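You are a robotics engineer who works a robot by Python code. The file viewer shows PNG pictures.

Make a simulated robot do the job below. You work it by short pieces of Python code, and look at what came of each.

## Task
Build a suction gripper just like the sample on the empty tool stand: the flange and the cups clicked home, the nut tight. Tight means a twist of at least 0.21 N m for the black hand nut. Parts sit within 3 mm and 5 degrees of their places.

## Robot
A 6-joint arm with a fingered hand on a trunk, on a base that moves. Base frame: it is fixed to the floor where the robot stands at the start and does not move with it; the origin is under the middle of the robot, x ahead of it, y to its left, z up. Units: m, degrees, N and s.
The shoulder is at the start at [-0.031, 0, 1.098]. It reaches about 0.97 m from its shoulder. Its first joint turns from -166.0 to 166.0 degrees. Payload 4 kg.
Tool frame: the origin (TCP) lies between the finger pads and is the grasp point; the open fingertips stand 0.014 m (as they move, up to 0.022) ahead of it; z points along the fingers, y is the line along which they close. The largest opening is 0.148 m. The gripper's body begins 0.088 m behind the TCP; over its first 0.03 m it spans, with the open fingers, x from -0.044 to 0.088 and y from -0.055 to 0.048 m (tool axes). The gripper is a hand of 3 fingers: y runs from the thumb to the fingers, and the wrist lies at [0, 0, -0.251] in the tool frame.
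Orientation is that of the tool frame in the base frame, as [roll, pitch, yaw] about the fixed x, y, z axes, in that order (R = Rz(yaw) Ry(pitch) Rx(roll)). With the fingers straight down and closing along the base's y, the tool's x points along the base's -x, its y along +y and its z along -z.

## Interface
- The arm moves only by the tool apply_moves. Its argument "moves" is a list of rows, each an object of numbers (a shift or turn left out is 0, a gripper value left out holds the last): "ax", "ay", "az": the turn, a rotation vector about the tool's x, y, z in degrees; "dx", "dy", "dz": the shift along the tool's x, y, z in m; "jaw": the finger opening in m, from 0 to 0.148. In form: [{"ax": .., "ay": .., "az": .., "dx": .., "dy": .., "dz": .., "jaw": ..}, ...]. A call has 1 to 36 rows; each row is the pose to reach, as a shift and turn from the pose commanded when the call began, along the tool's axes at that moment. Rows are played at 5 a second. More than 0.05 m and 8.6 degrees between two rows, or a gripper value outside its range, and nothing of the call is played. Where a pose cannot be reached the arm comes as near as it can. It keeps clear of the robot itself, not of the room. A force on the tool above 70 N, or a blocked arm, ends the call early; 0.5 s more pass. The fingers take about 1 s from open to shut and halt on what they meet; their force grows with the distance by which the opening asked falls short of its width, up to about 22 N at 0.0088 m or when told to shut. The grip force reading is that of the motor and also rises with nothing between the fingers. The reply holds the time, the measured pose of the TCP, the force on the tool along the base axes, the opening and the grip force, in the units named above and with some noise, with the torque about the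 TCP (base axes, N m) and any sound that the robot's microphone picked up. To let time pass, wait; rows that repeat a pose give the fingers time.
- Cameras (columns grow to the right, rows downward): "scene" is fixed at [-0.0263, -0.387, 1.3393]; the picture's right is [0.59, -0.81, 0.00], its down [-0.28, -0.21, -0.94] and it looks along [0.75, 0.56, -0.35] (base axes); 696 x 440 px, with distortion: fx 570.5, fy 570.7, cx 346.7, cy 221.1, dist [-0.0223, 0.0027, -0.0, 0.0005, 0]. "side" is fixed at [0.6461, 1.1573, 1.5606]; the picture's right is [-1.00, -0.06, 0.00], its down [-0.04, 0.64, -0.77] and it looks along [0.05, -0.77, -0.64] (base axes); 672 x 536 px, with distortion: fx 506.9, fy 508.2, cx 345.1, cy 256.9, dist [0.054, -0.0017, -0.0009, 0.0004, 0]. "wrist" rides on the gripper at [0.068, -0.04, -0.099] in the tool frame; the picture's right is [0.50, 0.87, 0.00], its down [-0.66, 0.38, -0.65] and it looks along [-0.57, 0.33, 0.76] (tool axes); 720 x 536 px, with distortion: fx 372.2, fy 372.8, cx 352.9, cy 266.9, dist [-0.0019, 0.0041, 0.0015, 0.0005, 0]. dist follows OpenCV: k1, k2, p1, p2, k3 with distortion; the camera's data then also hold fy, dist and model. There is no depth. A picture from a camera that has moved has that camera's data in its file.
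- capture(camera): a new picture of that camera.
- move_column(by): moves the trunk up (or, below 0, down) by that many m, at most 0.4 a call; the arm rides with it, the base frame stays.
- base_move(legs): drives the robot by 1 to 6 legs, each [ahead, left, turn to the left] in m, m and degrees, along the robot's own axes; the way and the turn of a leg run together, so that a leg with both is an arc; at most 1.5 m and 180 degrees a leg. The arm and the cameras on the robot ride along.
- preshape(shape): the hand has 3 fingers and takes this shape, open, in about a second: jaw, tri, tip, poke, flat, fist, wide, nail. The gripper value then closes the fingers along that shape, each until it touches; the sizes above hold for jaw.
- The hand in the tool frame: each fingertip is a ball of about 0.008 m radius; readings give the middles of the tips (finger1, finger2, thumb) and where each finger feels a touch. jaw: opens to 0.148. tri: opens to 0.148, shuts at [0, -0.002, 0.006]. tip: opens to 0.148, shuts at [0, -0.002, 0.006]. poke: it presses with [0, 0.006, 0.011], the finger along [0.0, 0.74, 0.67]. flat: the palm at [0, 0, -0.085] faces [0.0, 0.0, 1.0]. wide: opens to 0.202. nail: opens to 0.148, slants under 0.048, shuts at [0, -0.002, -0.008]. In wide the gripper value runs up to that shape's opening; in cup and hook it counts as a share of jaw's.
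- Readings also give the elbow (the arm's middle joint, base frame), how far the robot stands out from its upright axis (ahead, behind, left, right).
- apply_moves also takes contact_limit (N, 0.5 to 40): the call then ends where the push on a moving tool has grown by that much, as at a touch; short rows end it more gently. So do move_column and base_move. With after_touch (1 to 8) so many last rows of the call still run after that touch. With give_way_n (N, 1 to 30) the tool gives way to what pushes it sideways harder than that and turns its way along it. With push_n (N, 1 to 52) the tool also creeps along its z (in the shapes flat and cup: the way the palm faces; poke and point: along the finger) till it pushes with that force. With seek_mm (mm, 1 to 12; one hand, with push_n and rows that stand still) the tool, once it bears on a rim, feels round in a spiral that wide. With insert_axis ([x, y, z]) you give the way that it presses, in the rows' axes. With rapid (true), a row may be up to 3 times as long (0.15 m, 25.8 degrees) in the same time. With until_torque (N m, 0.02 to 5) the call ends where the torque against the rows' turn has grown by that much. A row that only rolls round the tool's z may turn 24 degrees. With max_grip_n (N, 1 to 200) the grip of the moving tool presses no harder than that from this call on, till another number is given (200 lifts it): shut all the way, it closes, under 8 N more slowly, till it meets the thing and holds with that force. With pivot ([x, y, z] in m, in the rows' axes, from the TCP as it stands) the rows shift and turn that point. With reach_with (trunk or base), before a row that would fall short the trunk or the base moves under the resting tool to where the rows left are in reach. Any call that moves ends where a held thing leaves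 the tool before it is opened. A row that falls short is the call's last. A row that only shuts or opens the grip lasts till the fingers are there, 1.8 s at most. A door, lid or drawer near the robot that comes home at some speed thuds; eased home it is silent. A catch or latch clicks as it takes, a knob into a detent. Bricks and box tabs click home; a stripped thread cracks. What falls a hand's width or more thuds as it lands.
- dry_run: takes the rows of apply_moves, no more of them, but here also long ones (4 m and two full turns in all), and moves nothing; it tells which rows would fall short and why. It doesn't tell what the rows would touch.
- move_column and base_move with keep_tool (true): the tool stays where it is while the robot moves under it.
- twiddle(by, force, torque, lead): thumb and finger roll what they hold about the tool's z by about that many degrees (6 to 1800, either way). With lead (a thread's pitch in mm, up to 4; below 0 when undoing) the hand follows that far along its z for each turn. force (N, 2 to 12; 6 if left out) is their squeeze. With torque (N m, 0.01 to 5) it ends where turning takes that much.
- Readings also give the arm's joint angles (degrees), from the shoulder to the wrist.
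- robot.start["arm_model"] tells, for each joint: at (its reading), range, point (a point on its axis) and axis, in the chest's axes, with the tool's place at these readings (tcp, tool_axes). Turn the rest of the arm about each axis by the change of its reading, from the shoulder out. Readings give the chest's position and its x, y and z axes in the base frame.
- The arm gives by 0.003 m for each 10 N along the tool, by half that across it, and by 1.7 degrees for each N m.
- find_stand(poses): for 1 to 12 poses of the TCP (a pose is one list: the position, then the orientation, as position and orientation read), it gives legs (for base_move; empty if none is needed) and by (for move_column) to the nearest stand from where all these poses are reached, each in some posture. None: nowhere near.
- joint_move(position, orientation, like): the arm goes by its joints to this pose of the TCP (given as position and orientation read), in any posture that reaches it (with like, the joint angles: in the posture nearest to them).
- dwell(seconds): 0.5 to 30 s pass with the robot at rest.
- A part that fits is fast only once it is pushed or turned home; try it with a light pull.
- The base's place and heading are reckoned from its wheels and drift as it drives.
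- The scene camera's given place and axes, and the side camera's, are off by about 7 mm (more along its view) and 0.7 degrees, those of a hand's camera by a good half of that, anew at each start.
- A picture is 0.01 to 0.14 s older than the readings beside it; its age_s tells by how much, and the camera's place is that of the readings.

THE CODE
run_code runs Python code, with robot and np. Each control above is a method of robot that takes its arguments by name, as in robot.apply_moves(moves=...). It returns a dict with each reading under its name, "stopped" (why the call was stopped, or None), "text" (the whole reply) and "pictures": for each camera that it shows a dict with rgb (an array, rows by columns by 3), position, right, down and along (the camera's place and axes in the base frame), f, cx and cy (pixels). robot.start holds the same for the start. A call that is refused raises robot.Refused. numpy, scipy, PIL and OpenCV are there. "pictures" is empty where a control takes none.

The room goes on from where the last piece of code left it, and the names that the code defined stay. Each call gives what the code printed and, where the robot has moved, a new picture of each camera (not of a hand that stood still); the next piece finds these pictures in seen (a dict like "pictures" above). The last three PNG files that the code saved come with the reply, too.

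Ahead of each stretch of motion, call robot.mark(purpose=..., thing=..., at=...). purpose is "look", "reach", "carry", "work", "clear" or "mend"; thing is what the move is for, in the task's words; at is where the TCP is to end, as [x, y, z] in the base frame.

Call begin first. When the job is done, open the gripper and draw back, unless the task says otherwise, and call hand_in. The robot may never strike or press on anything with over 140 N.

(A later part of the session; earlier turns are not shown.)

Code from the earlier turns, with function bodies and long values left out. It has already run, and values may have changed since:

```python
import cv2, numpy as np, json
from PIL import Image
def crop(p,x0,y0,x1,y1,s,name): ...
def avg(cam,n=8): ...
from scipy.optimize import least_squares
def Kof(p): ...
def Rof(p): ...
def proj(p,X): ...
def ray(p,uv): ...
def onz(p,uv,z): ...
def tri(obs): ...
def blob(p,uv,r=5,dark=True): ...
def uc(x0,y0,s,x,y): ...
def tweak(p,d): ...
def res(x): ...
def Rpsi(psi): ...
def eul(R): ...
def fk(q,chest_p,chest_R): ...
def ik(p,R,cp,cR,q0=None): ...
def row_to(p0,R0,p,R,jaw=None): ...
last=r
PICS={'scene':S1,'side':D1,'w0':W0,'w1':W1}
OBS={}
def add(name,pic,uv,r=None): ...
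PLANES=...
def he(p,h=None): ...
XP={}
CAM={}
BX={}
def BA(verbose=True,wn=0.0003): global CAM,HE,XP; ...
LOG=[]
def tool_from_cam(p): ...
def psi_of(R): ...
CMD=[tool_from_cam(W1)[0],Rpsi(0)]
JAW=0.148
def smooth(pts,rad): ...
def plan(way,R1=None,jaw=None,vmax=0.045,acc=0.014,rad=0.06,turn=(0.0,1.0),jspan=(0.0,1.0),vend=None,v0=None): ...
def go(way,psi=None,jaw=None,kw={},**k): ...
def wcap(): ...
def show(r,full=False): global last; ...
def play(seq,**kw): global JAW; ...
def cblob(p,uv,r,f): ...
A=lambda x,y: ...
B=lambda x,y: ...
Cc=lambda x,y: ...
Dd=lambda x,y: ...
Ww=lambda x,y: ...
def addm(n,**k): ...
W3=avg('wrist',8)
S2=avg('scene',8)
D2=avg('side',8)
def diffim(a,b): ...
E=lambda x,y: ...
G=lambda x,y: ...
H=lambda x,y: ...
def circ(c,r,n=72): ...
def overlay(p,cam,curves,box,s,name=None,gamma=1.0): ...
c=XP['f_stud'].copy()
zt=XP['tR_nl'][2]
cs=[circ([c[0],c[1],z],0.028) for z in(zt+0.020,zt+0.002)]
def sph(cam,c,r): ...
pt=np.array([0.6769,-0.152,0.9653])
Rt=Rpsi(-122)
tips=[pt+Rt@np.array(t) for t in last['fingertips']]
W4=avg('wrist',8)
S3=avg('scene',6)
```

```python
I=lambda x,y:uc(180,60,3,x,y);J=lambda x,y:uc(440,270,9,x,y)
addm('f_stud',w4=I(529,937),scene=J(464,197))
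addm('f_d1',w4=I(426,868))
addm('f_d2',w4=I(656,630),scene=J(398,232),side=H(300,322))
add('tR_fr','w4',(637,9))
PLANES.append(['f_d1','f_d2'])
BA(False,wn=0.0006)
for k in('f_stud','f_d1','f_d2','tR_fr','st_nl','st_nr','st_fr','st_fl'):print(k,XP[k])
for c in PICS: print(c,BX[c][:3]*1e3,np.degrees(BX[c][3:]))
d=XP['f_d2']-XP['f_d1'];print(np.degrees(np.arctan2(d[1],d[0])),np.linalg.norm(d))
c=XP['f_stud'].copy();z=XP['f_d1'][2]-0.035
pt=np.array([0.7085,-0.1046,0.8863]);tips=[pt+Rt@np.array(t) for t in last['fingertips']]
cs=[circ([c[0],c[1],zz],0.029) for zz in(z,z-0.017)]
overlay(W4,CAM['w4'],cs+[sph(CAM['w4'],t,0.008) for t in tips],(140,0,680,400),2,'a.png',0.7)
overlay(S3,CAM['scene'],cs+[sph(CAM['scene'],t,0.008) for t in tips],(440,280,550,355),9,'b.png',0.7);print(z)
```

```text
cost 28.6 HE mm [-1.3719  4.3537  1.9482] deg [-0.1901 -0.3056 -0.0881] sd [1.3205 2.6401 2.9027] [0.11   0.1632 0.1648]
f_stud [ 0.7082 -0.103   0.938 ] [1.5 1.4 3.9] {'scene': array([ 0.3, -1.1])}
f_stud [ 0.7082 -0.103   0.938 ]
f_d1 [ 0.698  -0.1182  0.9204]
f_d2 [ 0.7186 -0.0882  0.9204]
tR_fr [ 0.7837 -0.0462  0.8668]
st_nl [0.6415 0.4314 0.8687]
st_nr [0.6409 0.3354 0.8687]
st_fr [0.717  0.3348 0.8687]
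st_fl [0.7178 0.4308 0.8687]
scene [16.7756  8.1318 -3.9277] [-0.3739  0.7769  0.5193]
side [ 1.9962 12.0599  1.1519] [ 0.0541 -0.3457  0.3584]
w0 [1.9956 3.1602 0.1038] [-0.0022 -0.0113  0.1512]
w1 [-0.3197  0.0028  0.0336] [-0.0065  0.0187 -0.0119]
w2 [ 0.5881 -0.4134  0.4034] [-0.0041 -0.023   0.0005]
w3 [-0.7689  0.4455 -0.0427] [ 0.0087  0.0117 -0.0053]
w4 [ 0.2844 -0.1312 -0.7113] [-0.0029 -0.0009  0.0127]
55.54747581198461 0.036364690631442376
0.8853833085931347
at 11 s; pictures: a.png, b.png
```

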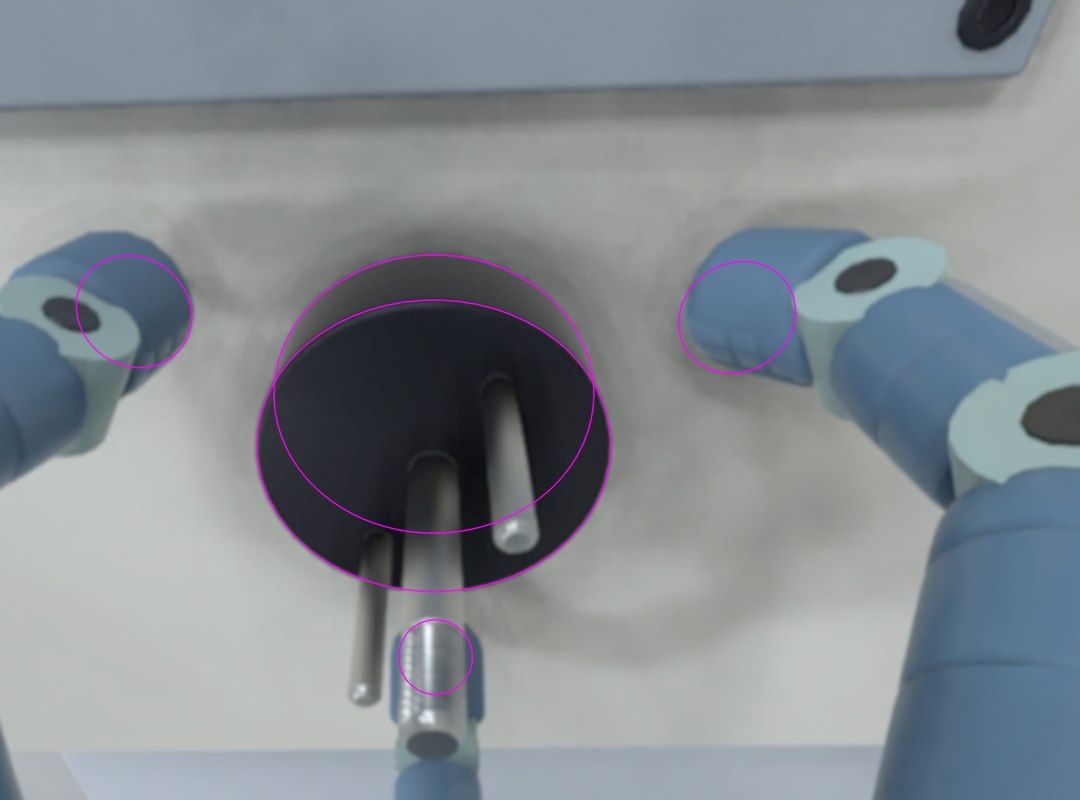

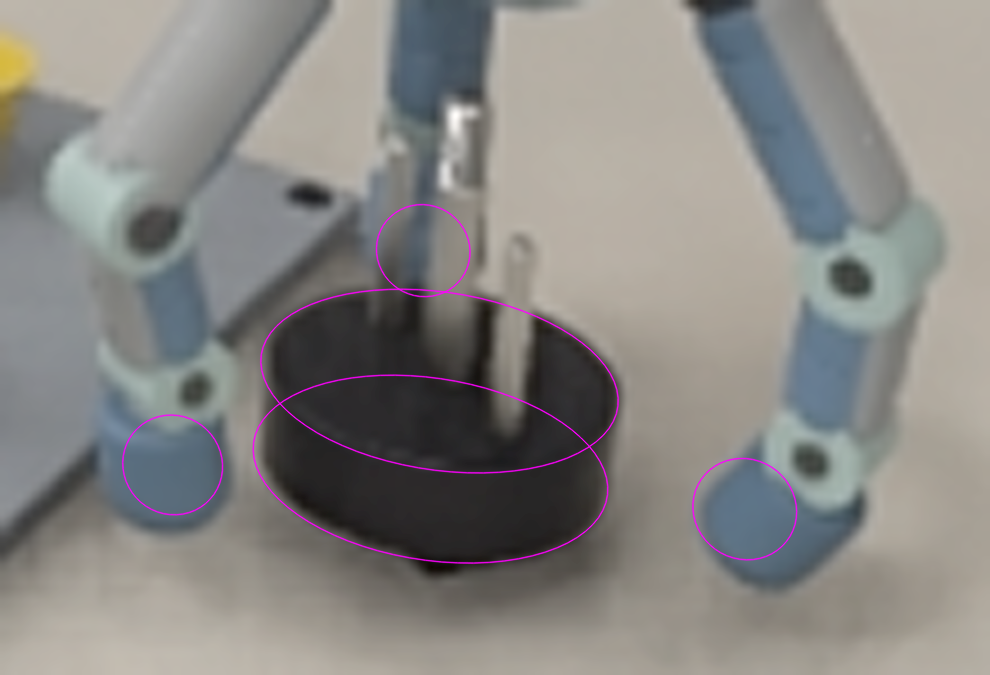

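```python
def grip(js,p=None,**kw):
    p=CMD[0] if p is None else np.array(p,float)
    global JAW
    p0,R0=CMD
    r=robot.apply_moves(moves=[row_to(p0,R0,p,R0,j) for j in js],**kw)
    JAW=js[-1];CMD[0]=p;show(r);return r
r=grip([0.066,0.04],p=[0.7078,-0.104,0.8863])
W5=avg('wrist',6);crop(W5,180,60,540,400,3,'a.png')
```

```text
clock=12.5 position=[0.7096, -0.1045, 0.8842] orientation=[-179.9, 0.2, 58.1] force=[-0.7, -0.3, 0.5] moment=[0.01, -0.01, 0.0] gripper_width=0.0535 finger_force=21.8 fingertips=[[0.0288, 0.0165, 0.0055], [-0.0296, 0.0158, 0.0051], [0.0002, -0.0335, 0.0048]] 
   > touch: [[0.0247, 0.0152, 0.0044], [-0.0239, 0.0144, 0.0056], [0.0007, -0.0292, 0.0049]]
   cam-tcp [ 0.7093 -0.1034  0.8855] psi -121.99 zaxis [-0.0025  0.0001 -1.    ] cmd [ 0.7078 -0.104   0.8863] -122.0
at 13 s; pictures: scene, wrist, side, a.png
```

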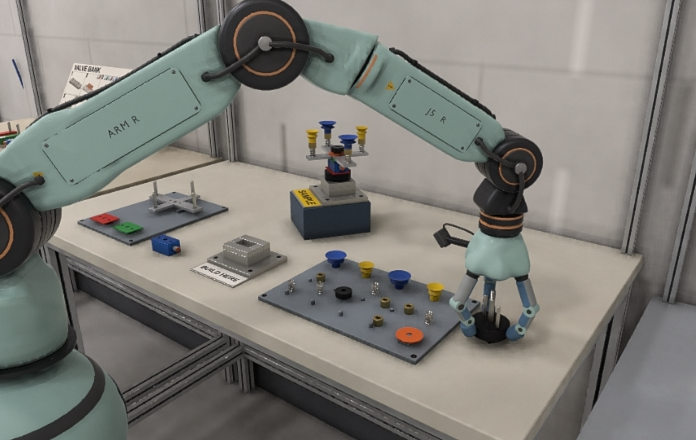

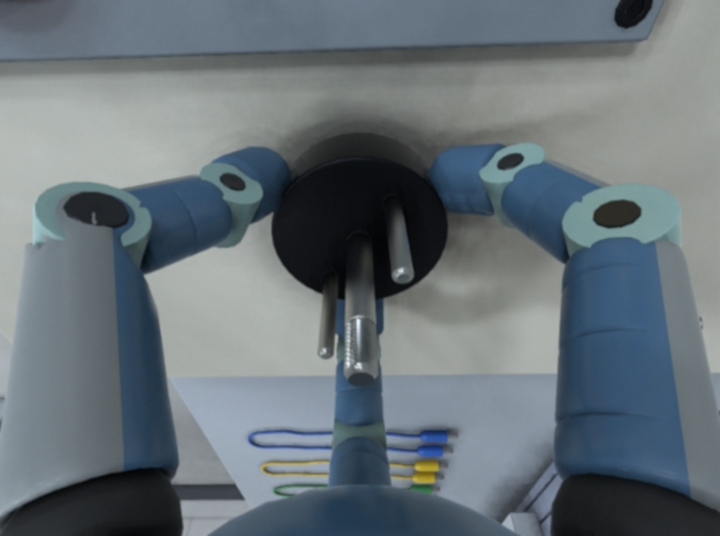

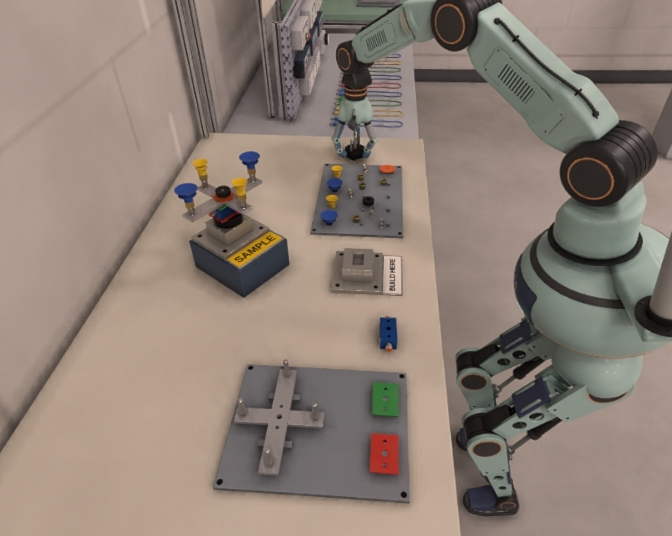

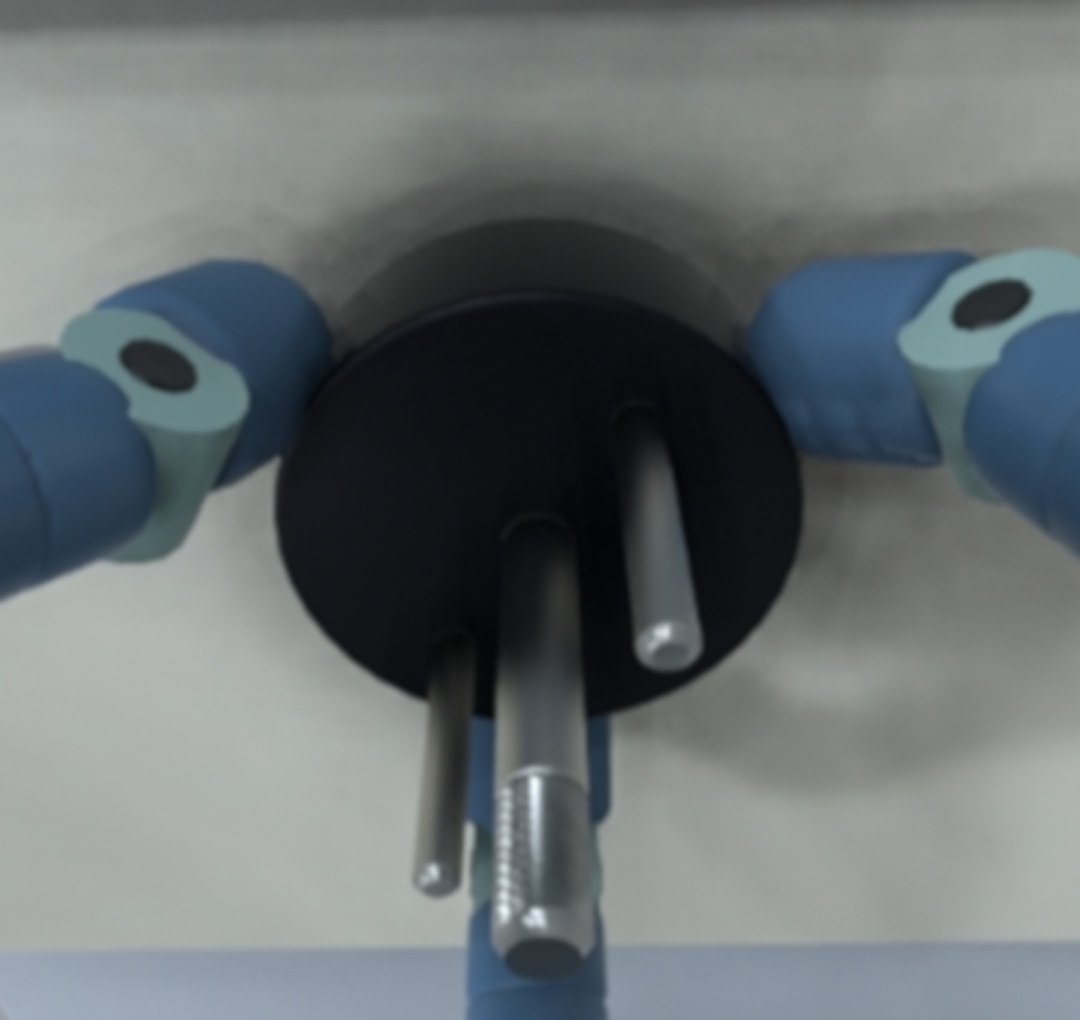

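```python
K1=lambda x,y:uc(190,0,6,x,y);K2=lambda x,y:uc(70,170,5,x,y)
for n,w,s_,d in[('fr',(241,240),(998,366),(268,800)),('fl',(737,535),(877,323),(254,929)),('nl',(960,70),(766,372),(434,933)),('pfr',(414,160),(939,366),None),('pfl',(692,332),(878,343),None),('pnl',(773,152),(824,363),None)]:
    o=[(CAM['w1'],K1(*w)),(CAM['scene'],K2(*s_))]+([(CAM['side'],Dd(*d))] if d else [])
    print(n,tri(o))
for w in[(414,160),(692,332),(773,152)]: print(onz(CAM['w1'],K1(*w),0.8935))
print(np.mean([XP[k] for k in('st_nl','st_nr','st_fr','st_fl')],0))
```

```text
fr (array([0.7087, 0.349 , 0.8971]), [array([ 0.21, -0.27]), array([ 0.18, -0.14]), array([0.05, 0.1 ])])
fl (array([0.709 , 0.417 , 0.8977]), [array([-0.07, -0.01]), array([-0.11,  0.06]), array([-0.09, -0.06])])
nl (array([0.6496, 0.4165, 0.8978]), [array([-1.24, -0.39]), array([-0.37, -0.19]), array([-0.09,  0.25])])
pfr (array([0.6906, 0.3642, 0.8988]), [array([-0.99,  0.55]), array([-0.41,  0.14])])
pfl (array([0.6915, 0.4004, 0.8987]), [array([-2.32,  1.21]), array([-0.98,  0.28])])
pnl (array([0.6674, 0.402 , 0.8988]), [array([ 0.24, -0.13]), array([ 0.1 , -0.02])])
[0.6911 0.3641 0.8935]
[0.6911 0.4016 0.8935]
[0.6684 0.4019 0.8935]
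[0.6793 0.3831 0.8687]
at 13 s; pictures: none, as the robot has not moved
```

```python
robot.mark(purpose='carry',thing='flange',at=[0.6793,0.3831,0.9157])
r=go([[0.7078,-0.104,0.985],[0.6793,0.3831,0.985],[0.6793,0.3831,0.945]],psi=-87.9,turn=(0.1,0.85),rad=0.06)
W6=avg('wrist',8);PICS['w6']=W6;crop(W6,120,0,600,400,3,'a.png')
```

```text
clock=16.1 position=[0.6778, 0.3813, 0.9446] orientation=[-179.8, -0.1, 91.9] force=[-0.2, -0.3, -1.4] moment=[-0.02, 0.02, 0.0] gripper_width=0.0535 finger_force=22.0 fingertips=[[0.0288, 0.0165, 0.0055], [-0.0279, 0.0165, 0.0044], [-0.0004, -0.0327, 0.005]] 
   > touch: [[0.0252, 0.0134, 0.004], [-0.0245, 0.0133, 0.0052], [0.0011, -0.0293, 0.0051]]
   cam-tcp [0.6797 0.3835 0.9443] psi -88.11 zaxis [-0.0036  0.0008 -1.    ] cmd [0.6793 0.3831 0.945 ] -87.9
at 16 s; pictures: scene, wrist, side, a.png
```

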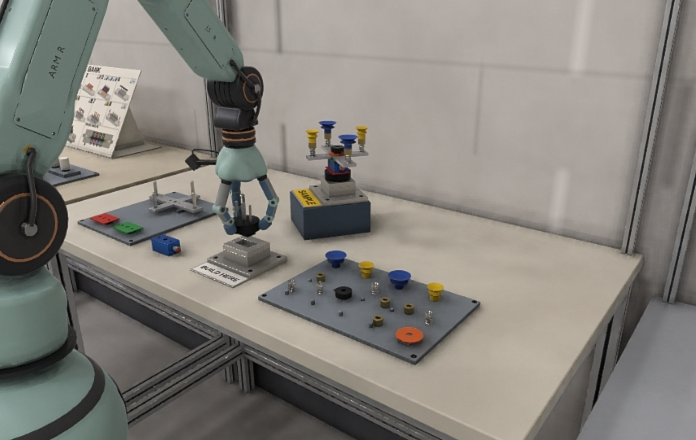

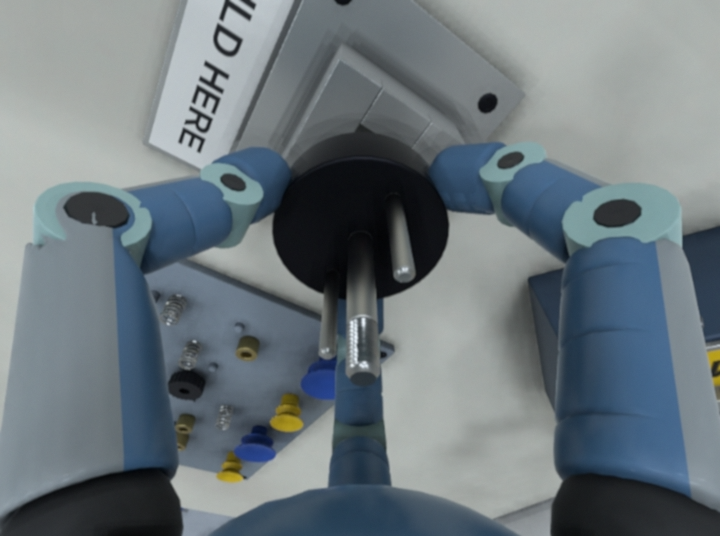

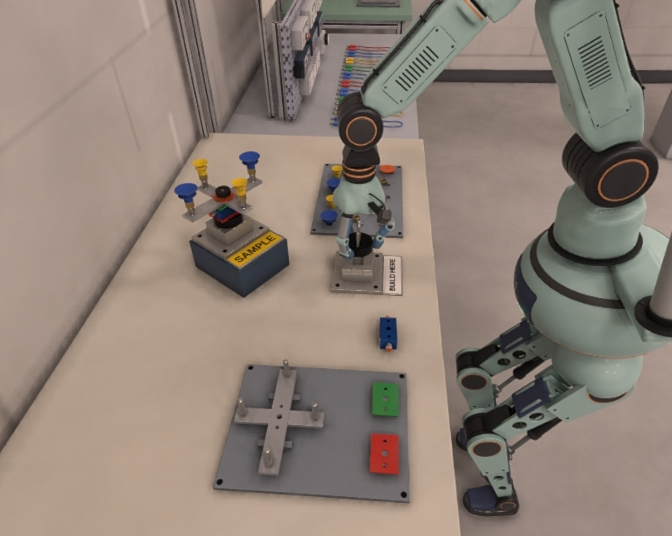

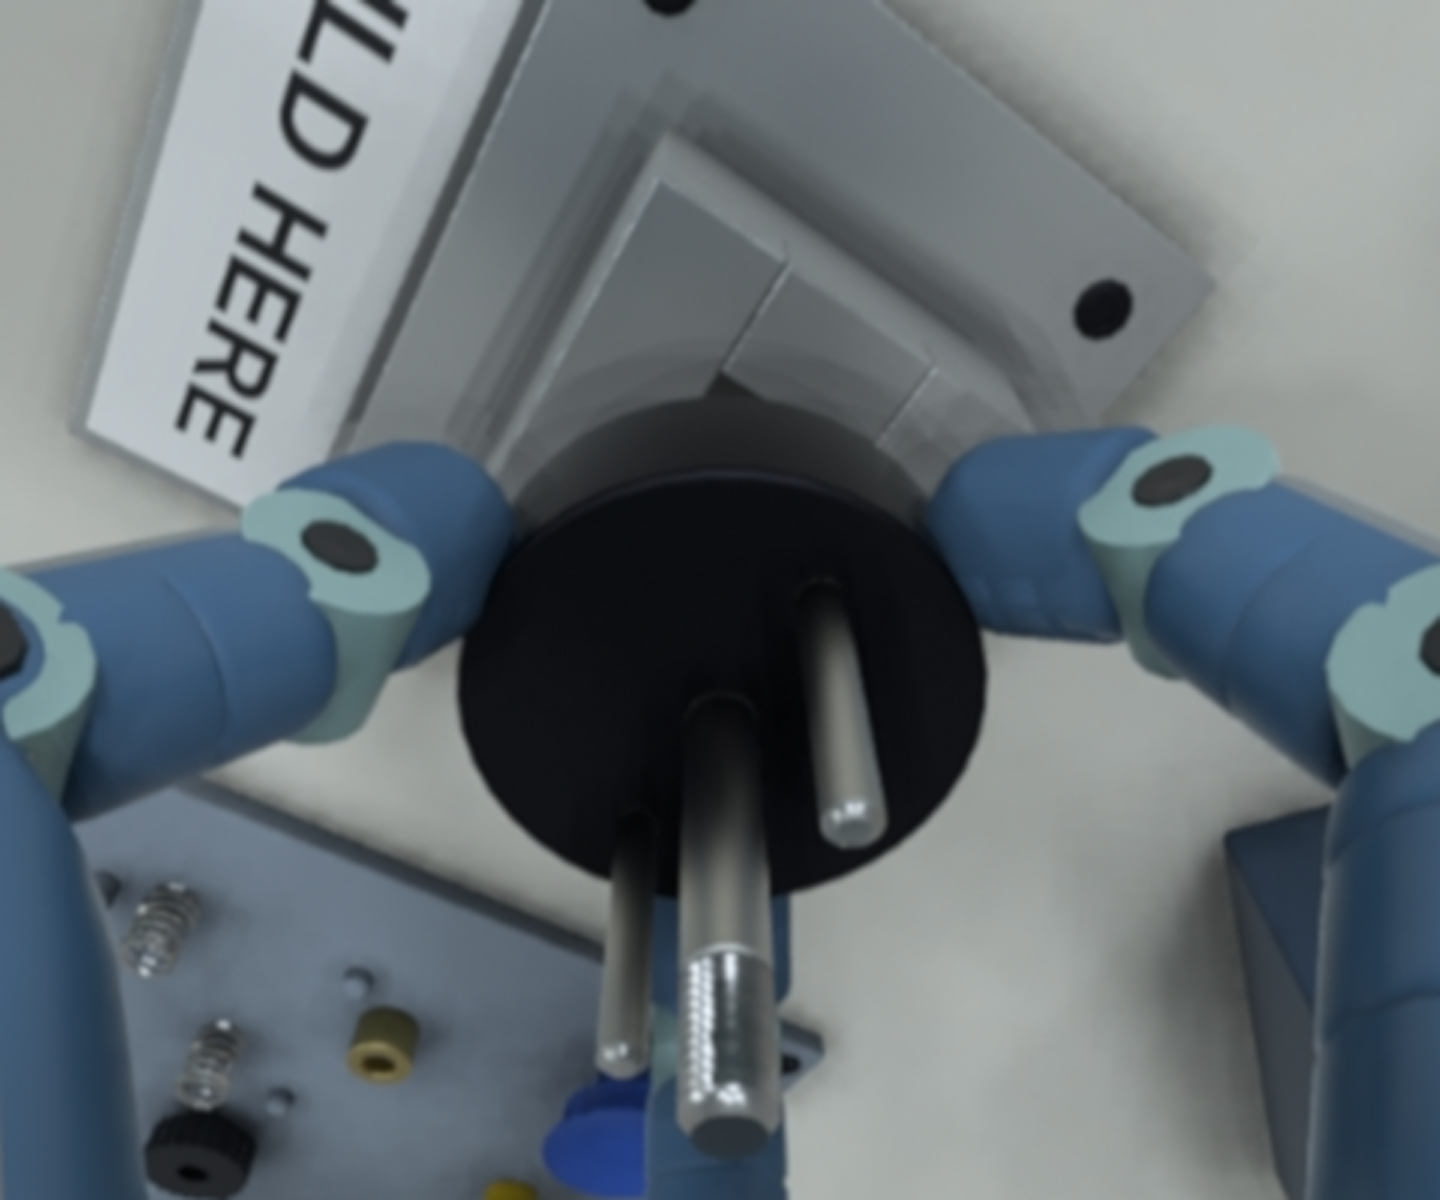

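```python
L=lambda x,y:uc(120,0,3,x,y)
add('st_fl','w6',L(1103,309),13)
addm('b1',w6=L(378,1062));addm('nut',w6=L(192,1173));addm('cY1',w6=(286.5,423))
addm('blk_nl',w6=L(660,177),w1=K1(957,70),scene=K2(766,372),side=Dd(434,933))
addm('blk_fr',w1=K1(241,240),scene=K2(998,366),side=Dd(268,800))
addm('blk_fl',w1=K1(737,535),scene=K2(877,323),side=Dd(254,929))
addm('pk_nl',w6=L(722,371),w1=K1(773,152),scene=K2(824,363))
addm('seam_nl',w6=L(786,262),w1=K1(880,230));addm('seam_fl',w6=L(934,368),w1=K1(795,407))
PLANES.append(['blk_nl','blk_fr','blk_fl','pk_nl','seam_nl','seam_fl'])
BA(False,wn=0.0006)
for k in('st_nl','st_nr','st_fr','st_fl','blk_nl','blk_fr','blk_fl','pk_nl','seam_nl','seam_fl','f_stud','f_d1','f_d2','tR_fr'):print(k,XP[k])
for c in PICS: print(c,BX[c][:3]*1e3,np.degrees(BX[c][3:]))
ST=np.mean([XP[k] for k in('st_nl','st_nr','st_fr','st_fl')],0);print('stand',ST)
d=XP['st_nl']+XP['st_fl']-XP['st_nr']-XP['st_fr'];print(np.degrees(np.arctan2(d[1],d[0])))
# flange pose in hand: model points
hs=XP['f_stud'][2]-XP['f_d1'][2];cam=CAM['w6']
g=W6['rgb'].astype(float).mean(2)
def edge_pts(p,cam,curve,half=4,sign=None,chan=None):
    im=p['rgb'].astype(np.float32);g=im.mean(2) if chan is None else chan(im[...,0],im[...,1],im[...,2]).astype(np.float32)
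    uv=proj(cam,curve);t=np.gradient(uv,axis=0);t/=np.linalg.norm(t,axis=1)[:,None];n=np.c_[t[:,1],-t[:,0]]
    s=np.arange(-half,half+0.01,0.25);out=[];st=[]
    for a,b in zip(uv,n):
        q=(a+np.outer(s,b)).astype(np.float32);v=cv2.remap(g,q[None,:,0],q[None,:,1],cv2.INTER_CUBIC)[0]
        dv=np.gradient(cv2.GaussianBlur(v[None],(0,0),2)[0]);dv=np.abs(dv) if sign is None else dv*sign
        i=np.argmax(dv);w=np.clip(dv-0.6*dv[i],0,None)*(np.abs(s-s[i])<2);out.append(a+b*((w*s).sum()/max(w.sum(),1e-9)));st.append(dv[i]*4)
    return np.array(out),np.array(st)
pts=[L(729,1137),L(853,829),L(622,1060)]
def fmodel(x):
    c=x[:3];u=np.array([np.cos(x[3]),np.sin(x[3]),0])*0.0181
    return np.array([c+[0,0,hs+0.035],c+u+[0,0,0.035],c-u+[0,0,0.035]])
x0=np.r_[0.6797,0.3835,0.9435,np.pi/2]
e,stg=edge_pts(W6,cam,circ(x0[:3],0.029,90),5);e=e[stg>12]
def f(x):
    r=[(proj(cam,fmodel(x))-pts).ravel()]
    P=np.array([onz(cam,u,x[2]) for u in e]);r.append((np.linalg.norm(P[:,:2]-x[:2],axis=1)-x[4])*3000*0.5)
    return np.concatenate(r)
s=least_squares(f,np.r_[x0,0.029],loss='cauchy',x_scale=0.001);print(s.x,np.degrees(s.x[3]),s.fun[:6],len(e))
overlay(W6,cam,[circ(s.x[:3],s.x[4]),circ(s.x[:3]-[0,0,0.017],s.x[4])]+[[p] for p in fmodel(s.x)],(240,100,480,400),4,'a.png',0.7)
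```

```text
cost 42.1 HE mm [-2.3077  4.62    1.783 ] deg [-0.1352 -0.2717 -0.0036] sd [0.7855 2.508  2.8002] [0.0873 0.1087 0.1001]
f_stud [ 0.7074 -0.1028  0.9386] [1.  0.9 3.7] {'scene': array([ 0.2, -1.1])}
seam_nl [0.6678 0.4165 0.8984] [0.7 0.7 3.8] {'w1': array([ 0.6, -0.9])}
st_nl [0.6416 0.4309 0.8693]
st_nr [0.6409 0.335  0.8694]
st_fr [0.7168 0.3343 0.8694]
st_fl [0.7176 0.4304 0.8693]
blk_nl [0.6498 0.4163 0.8984]
blk_fr [0.7086 0.3486 0.8983]
blk_fl [0.7089 0.4164 0.8984]
pk_nl [0.668  0.4013 0.8985]
seam_nl [0.6678 0.4165 0.8984]
seam_fl [0.6913 0.4161 0.8984]
f_stud [ 0.7074 -0.1028  0.9386]
f_d1 [ 0.6972 -0.118   0.921 ]
f_d2 [ 0.7178 -0.0881  0.9211]
tR_fr [ 0.7829 -0.0462  0.8675]
scene [16.927   9.5211 -3.9642] [-0.3659  0.7821  0.4552]
side [ 2.9224 10.6727  0.3949] [ 0.0313 -0.3548  0.2804]
w0 [2.0607 3.8435 0.219 ] [-0.0013 -0.0184  0.1494]
w1 [-0.3134  0.0034  0.0376] [-0.0048  0.0125 -0.0199]
w2 [ 0.6568 -0.3525  0.6938] [-0.0056 -0.0286  0.0036]
w3 [-0.7911  0.5331 -0.0592] [ 0.0096  0.0118 -0.0052]
w4 [ 0.3333 -0.131  -0.4773] [-0.0036  0.0006  0.015 ]
w6 [-0.0624 -0.0852 -0.395 ] [0.0172 0.0042 0.0005]
stand [0.6792 0.3827 0.8694]
89.53481740071231
[0.6792 0.383  0.9451 1.5546 0.029 ] 89.0737084324622 [-0.5097 -0.3378 -0.0052 -0.3335 -0.4402  0.901 ] 52
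at 16 s; pictures: a.png
```

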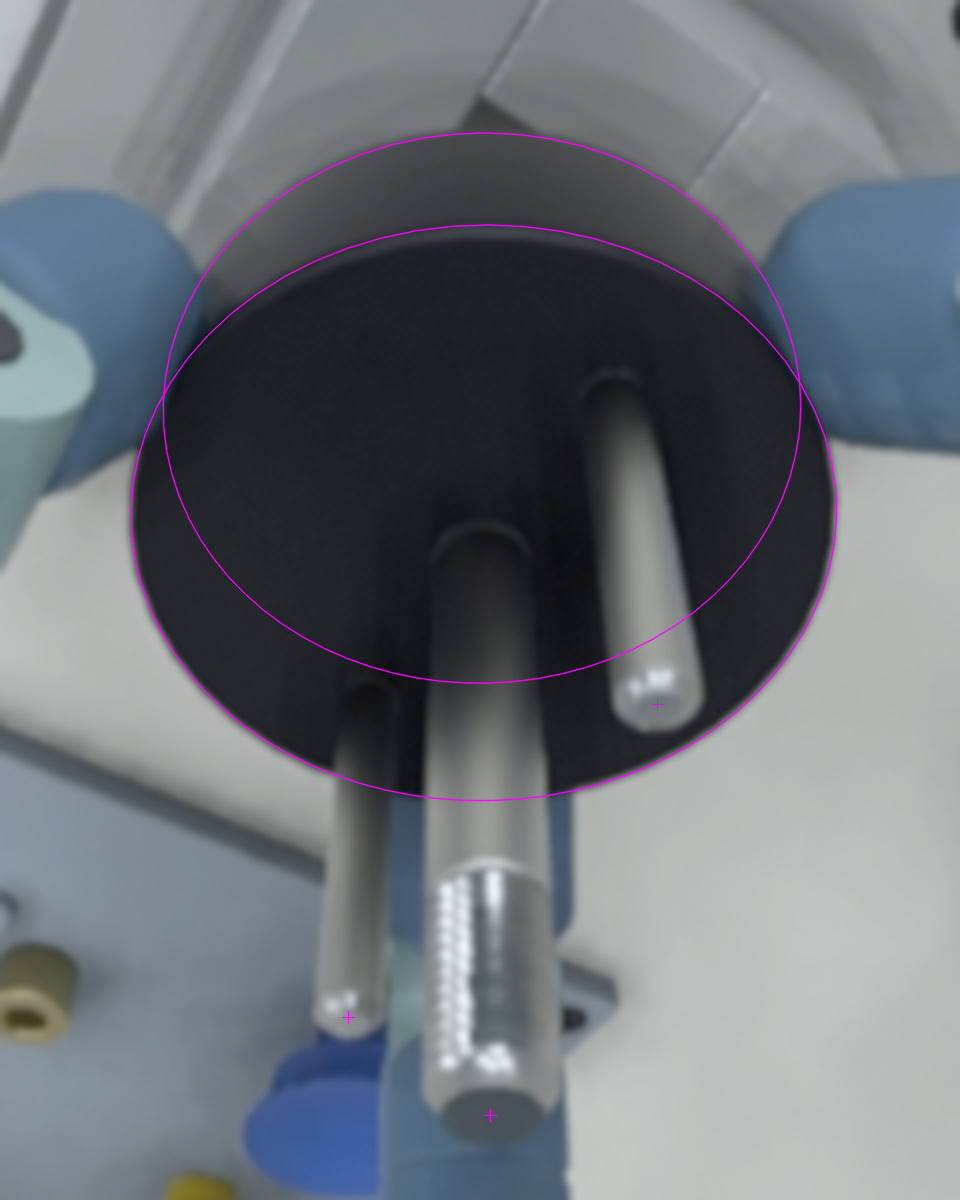

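```python
robot.mark(purpose='work',thing='flange',at=[0.6793,0.3828,0.915])
r=go([[0.6793,0.3828,0.938],[0.6793,0.3828,0.912]],psi=-87.5,turn=(0,0.25),vmax=0.005,acc=0.005,rad=0.003,kw=dict(contact_limit=6))
```

```text
clock=18.1 position=[0.6805, 0.3819, 0.9222] orientation=[-179.8, 0.0, 92.4] force=[-1.6, -0.7, -1.0] moment=[-0.04, 0.0, -0.03] gripper_width=0.0536 finger_force=21.9 fingertips=[[0.0288, 0.0165, 0.0055], [-0.0298, 0.0158, 0.0051], [0.0003, -0.033, 0.0052]] 
   > touch: [[0.0248, 0.0133, 0.0057], [-0.0239, 0.0141, 0.0051], [0.001, -0.0287, 0.0054]]
   > stopped in row 7: the force on the tool changed by as much as was asked; the commanded pose now lies on the row's line, as far along as the tool got
   STOPPED stopped in row 7: the force on the tool changed by as much as was asked; the commanded pose now lies on the row's line, as far along as the tool got
   cam-tcp [0.6795 0.3821 0.9224] psi -87.68 zaxis [-0.005   0.0016 -1.    ] cmd [0.6795 0.3821 0.9224] -87.5
at 18 s; pictures: scene, wrist, side
```

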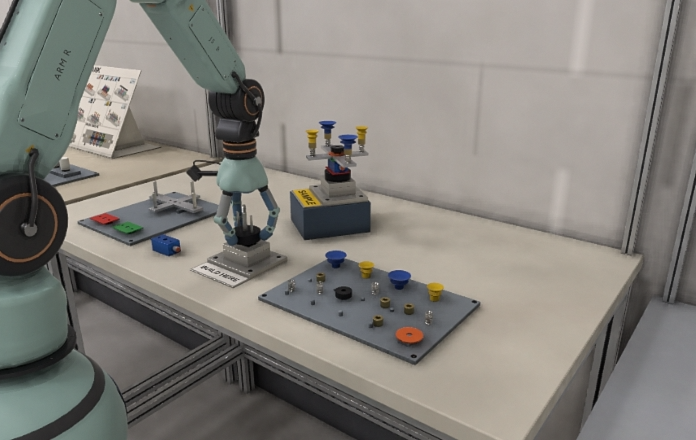

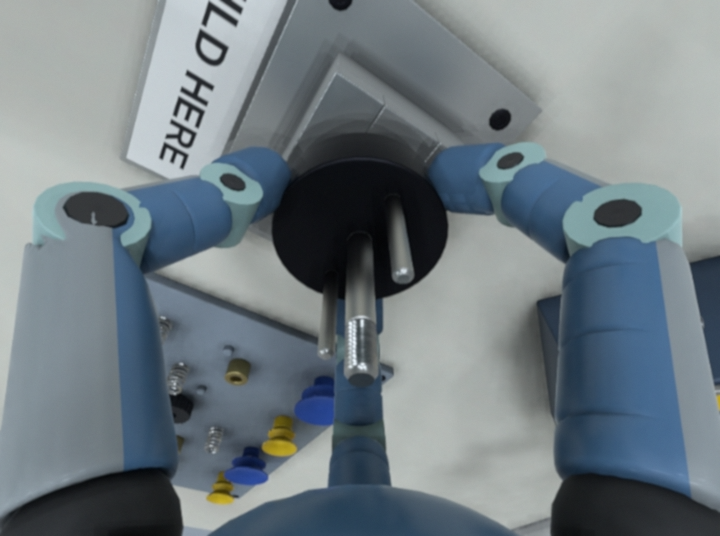

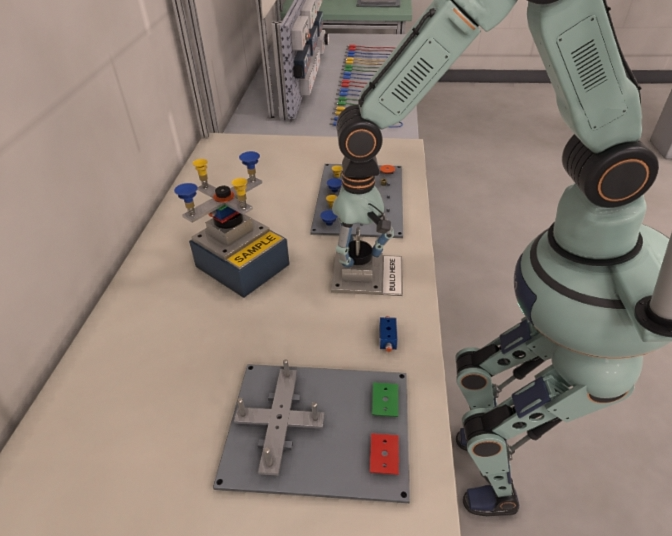

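```python
W7=avg('wrist',8);PICS['w7']=W7;S4=avg('scene',8);D4=avg('side',8)
add('st_fl','w7',(500,119),16)
for k in('b1','cY1','cB2','cY2','blk_nl','seam_nl'): print(k,proj(he(W7),XP[k]))
print(proj(he(W7),XP['st_fl']),OBS['st_fl']['w7'])
cf=XP['f_stud']
for zT in(0.858,0.860,0.862):
    a=onz(CAM['scene'],G(388,686),zT)-cf;b=onz(CAM['side'],H(360,695),zT)-cf
    print(zT,[ (round(np.hypot(*v[:2]),4),round(np.degrees(np.arctan2(v[1],v[0])),1)) for v in(a,b)])
# table height from label's corners
print(tri([(CAM['w6'],L(85,428)),(CAM['scene'],K2(818,582)),(CAM['side'],Dd(608,848))]))
crop(S4,205,200,290,290,11,'a.png');crop(D4,330,225,400,300,13,'b.png');crop(W7,240,0,560,200,4,'c.png')
```

```text
b1 [237.7966 378.5394]
cY1 [281.2305 447.8866]
cB2 [247.6815 475.8878]
cY2 [221.3339 498.7596]
blk_nl [340.769  70.621]
seam_nl [388.8495 103.0051]
[504.14   118.5224] [499.5969 119.4979]
0.858 [(np.float64(0.0148), np.float64(-145.8)), (np.float64(0.0129), np.float64(80.2))]
0.86 [(np.float64(0.0179), np.float64(-148.1)), (np.float64(0.0164), np.float64(82.9))]
0.862 [(np.float64(0.021), np.float64(-149.8)), (np.float64(0.0199), np.float64(84.7))]
(array([0.5889, 0.3247, 0.8618]), [array([-0.9 ,  0.87]), array([-0.22,  0.04]), array([-0.24,  0.18])])
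at 18 s; pictures: a.png, b.png, c.png
```

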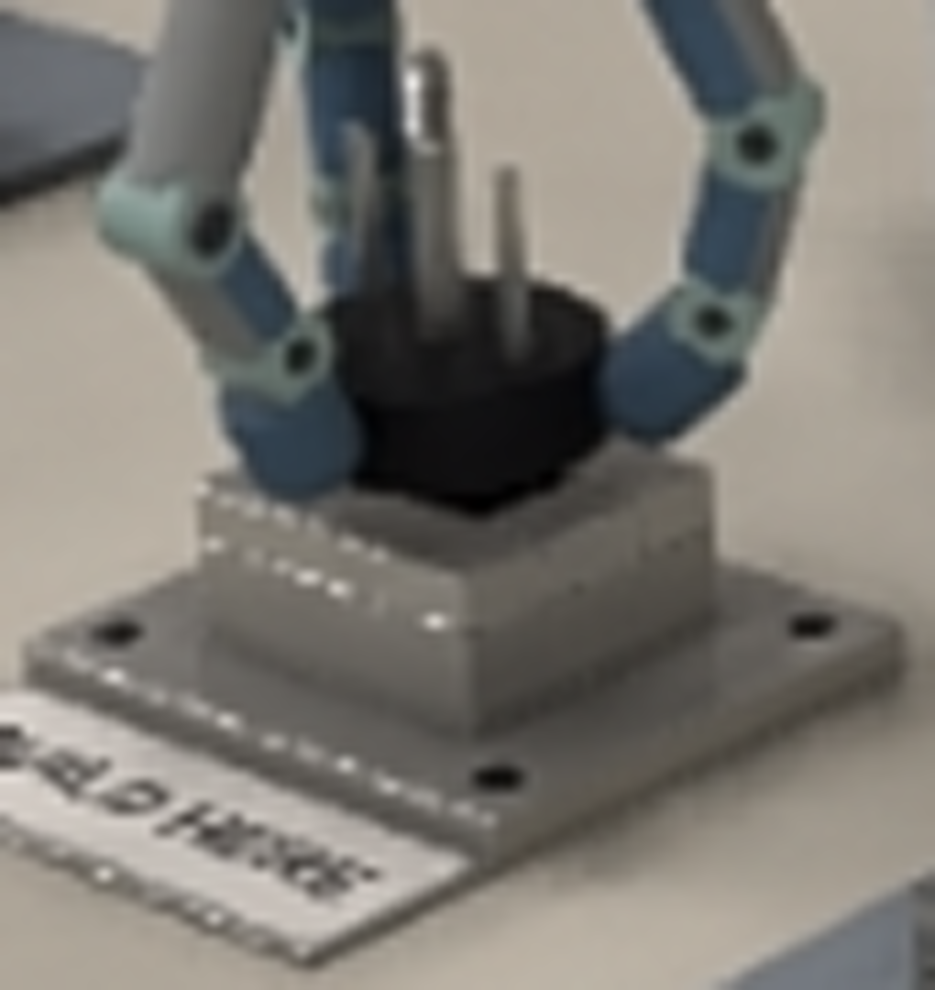

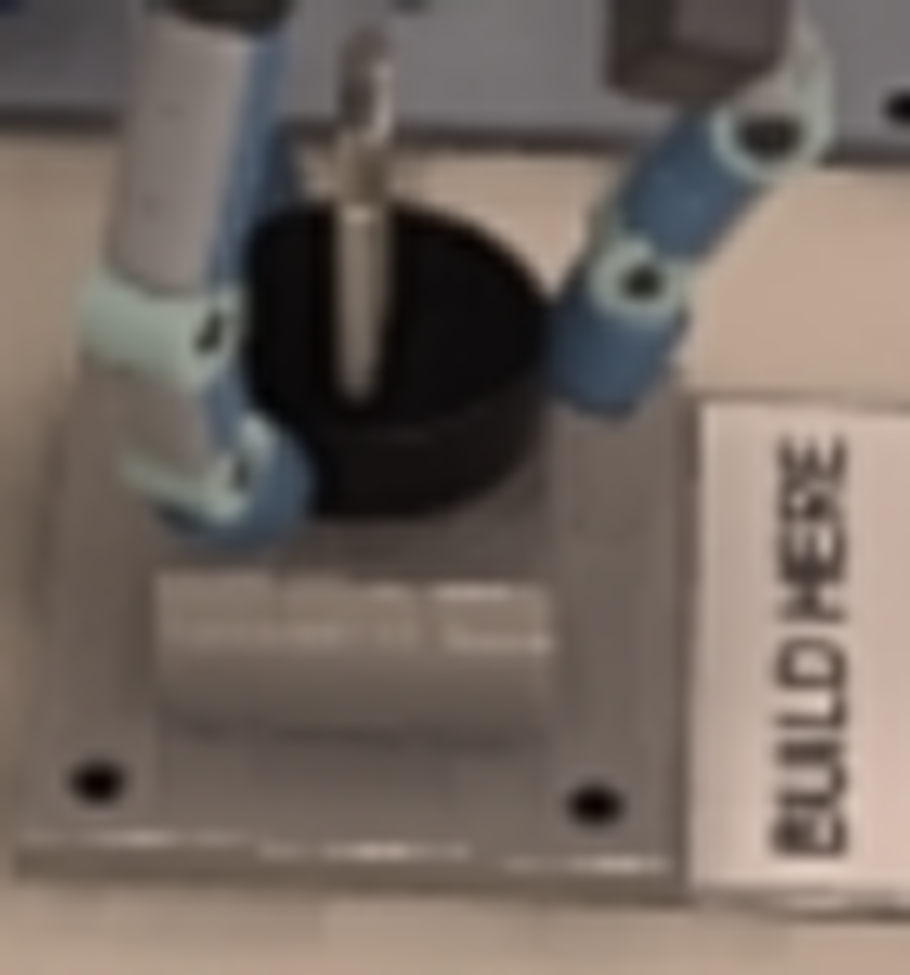

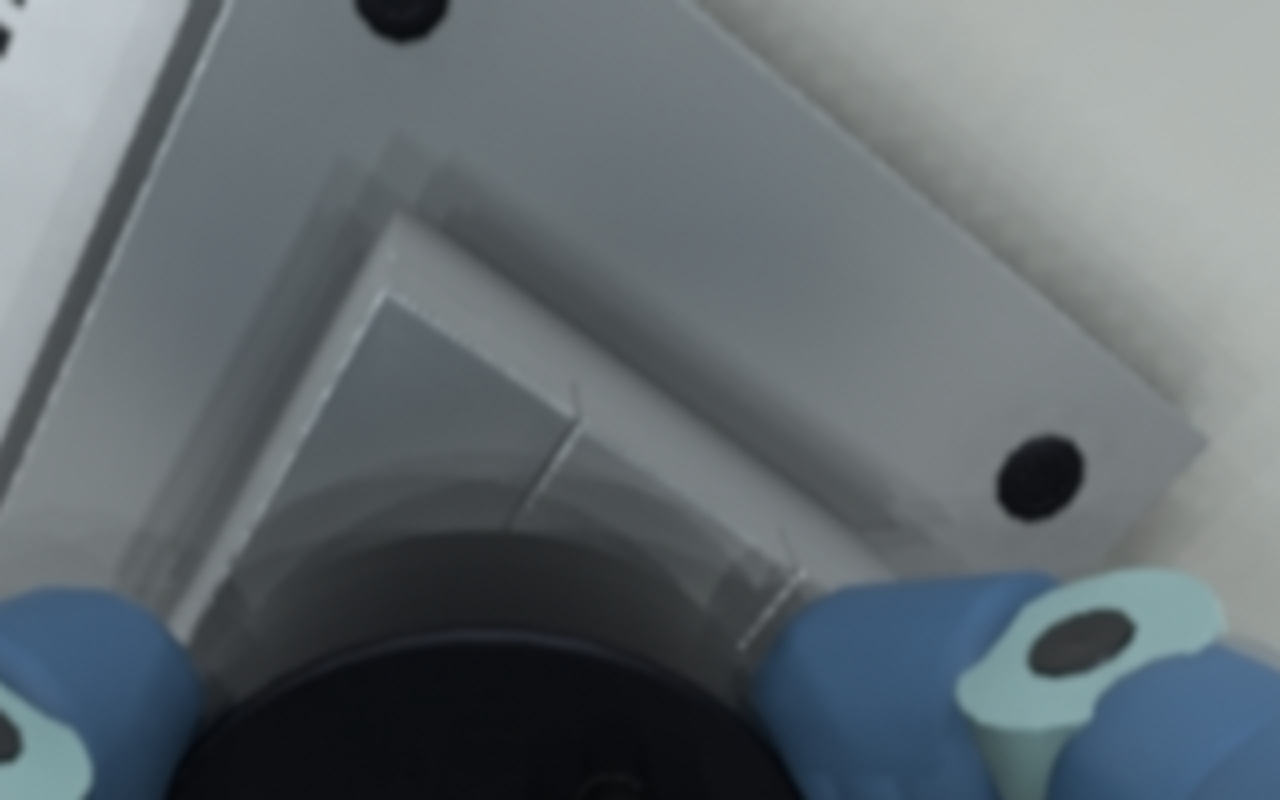

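```python
M=lambda x,y:uc(240,0,4,x,y)
addm('blk_nl',w7=M(386,291));addm('seam_nl',w7=M(579,420));addm('seam_fl',w7=M(805,570))
crop(W7,150,320,400,520,5,'a.png')
def pnp(p,obs,sp=0.002,sa=0.1):
    c0=he(p);X=np.array([XP[k] if isinstance(k,str) else k for k,_ in obs]);uv=np.array([u for _,u in obs])
    f=lambda d:np.r_[((np.atleast_2d(proj(tweak(c0,d),X))-uv)/0.4).ravel(),d[:3]/sp,d[3:]/np.radians(sa)]
    s=least_squares(f,np.zeros(6),x_scale=0.001,loss='soft_l1');print('pnp mm',s.x[:3]*1e3,'deg',np.degrees(s.x[3:]),'res',np.round(s.fun[:-6]*0.4,1))
    return tweak(c0,s.x)
c7=pnp(W7,[(k,OBS[k]['w7']) for k in OBS if 'w7' in OBS[k]])
def move_with(X,ca,cb): return cb['position']+Rof(cb).T@Rof(ca)@(X-ca['position'])
print(move_with(s.x[:3]-[0,0,0.024],CAM['w6'],c7))
print([ (np.round((a-c)*1e3,1),np.round((b-c)*1e3,1)) for a,b,R,c in LOG])
```

```text
pnp mm [0.7908 1.2107 0.6316] deg [ 0.0246 -0.0272 -0.025 ] res [ 0.3 -0.1  0.3 -0.1 -0.  -0.3 -1.7  1.1]
[0.6799 0.3829 0.9002]
[(array([ 0.5, -0.3, -0.1]), array([ 0.7,  0.2, -0.5])), (array([0.4, 0.3, 0. ]), array([ 2.4, -0.2,  0.8])), (array([ 0.5,  0.4, -0.2]), array([ 1. ,  0.8, -0.5])), (array([ 1.8, -0.5, -2.1]), array([ 1.5,  0.6, -0.8])), (array([-1.5, -1.8, -0.4]), array([ 0.4,  0.4, -0.7])), (array([ 1. , -0.2, -0.2]), array([0., 0., 0.]))]
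at 18 s; pictures: a.png
```

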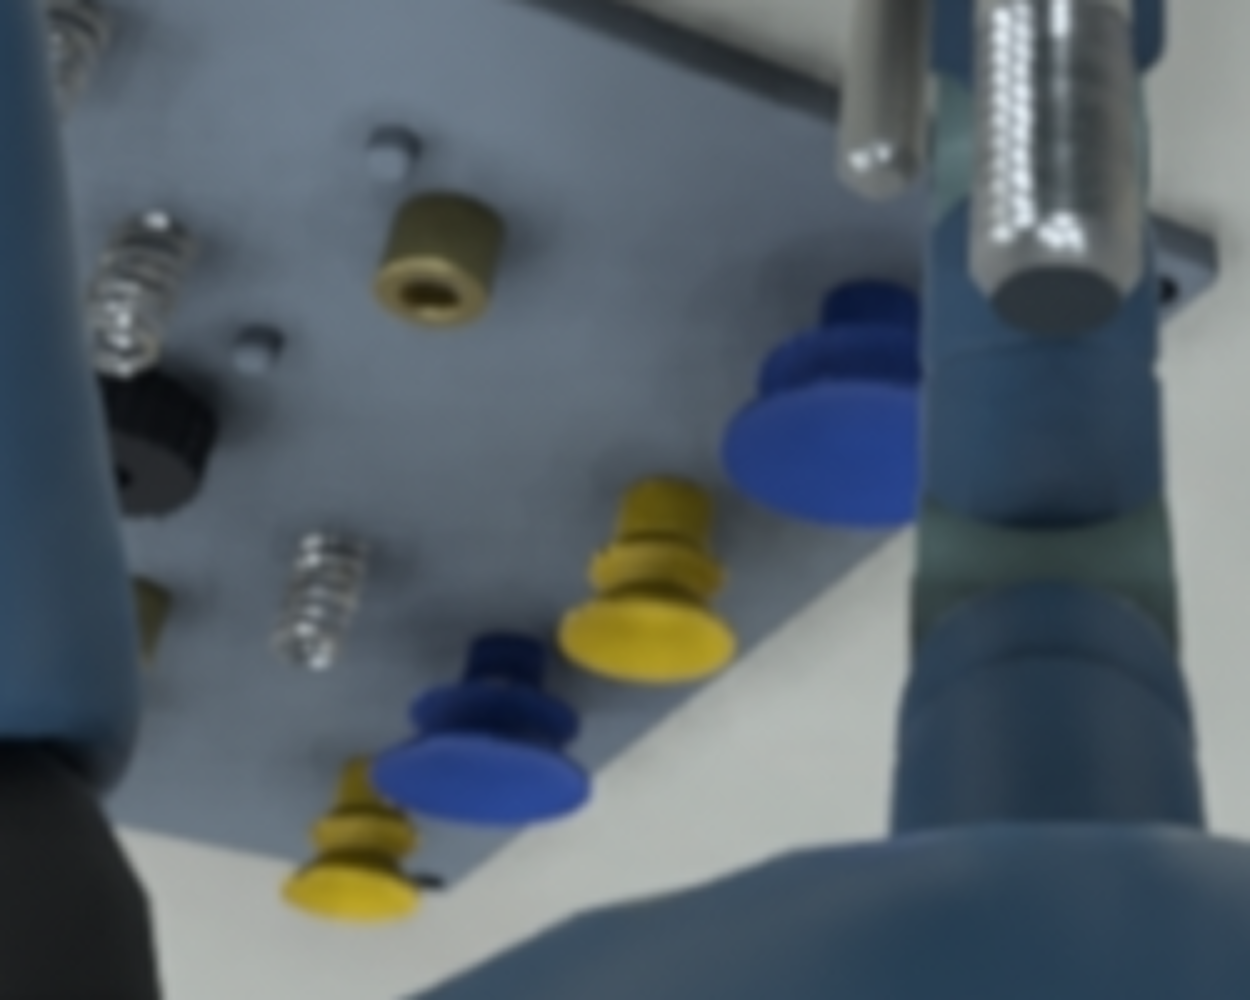

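```python
addm('b1',w7=uc(150,320,5,430,295));addm('cY1',w7=uc(150,320,5,648,639));addm('cY2',w7=uc(150,320,5,352,893));addm('cB2',w7=uc(150,320,5,481,779))
del OBS['seam_fl']['w7']
CMD[0]=np.array([0.6793,0.3828,0.9228])
def meas():
    p,R=tool_from_cam(wcap());return (p+np.array(last['position']))/2
def seek(push,mm=3,n=3,**kw):
    r=robot.apply_moves(moves=[{'dz':0.0}]*n,push_n=push,seek_mm=mm,**kw);show(r);return r
r=seek(25,3)
```

```text
clock=20.9 position=[0.6791, 0.3804, 0.9148] orientation=[-179.5, -0.3, 92.0] force=[-2.0, -1.8, 3.1] moment=[-0.03, 0.0, 0.1] gripper_width=0.055 finger_force=22.0 fingertips=[[0.0297, 0.0162, 0.005], [-0.0279, 0.0156, 0.004], [0.0003, -0.033, 0.0052]] 
   > mean force: [-1.31, -0.9, 5.98]
   > touch: [[0.025, 0.0131, 0.0044], [-0.0239, 0.0145, 0.0047], [0.0005, -0.0287, 0.005]]
   > the tool went since the first touch: [-0.0003, -0.0006, -0.0009]
   > heard: snap
   > stopped in row 3: it sank and bears again, or is held from two sides; the commanded pose is now the measured one
   STOPPED stopped in row 3: it sank and bears again, or is held from two sides; the commanded pose is now the measured one
   cam-tcp [0.6791 0.3817 0.9139] psi -88.06 zaxis [-0.0099  0.0069 -0.9999] cmd [0.6793 0.3828 0.9228] -87.5
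at 21 s; pictures: scene, wrist, side
```

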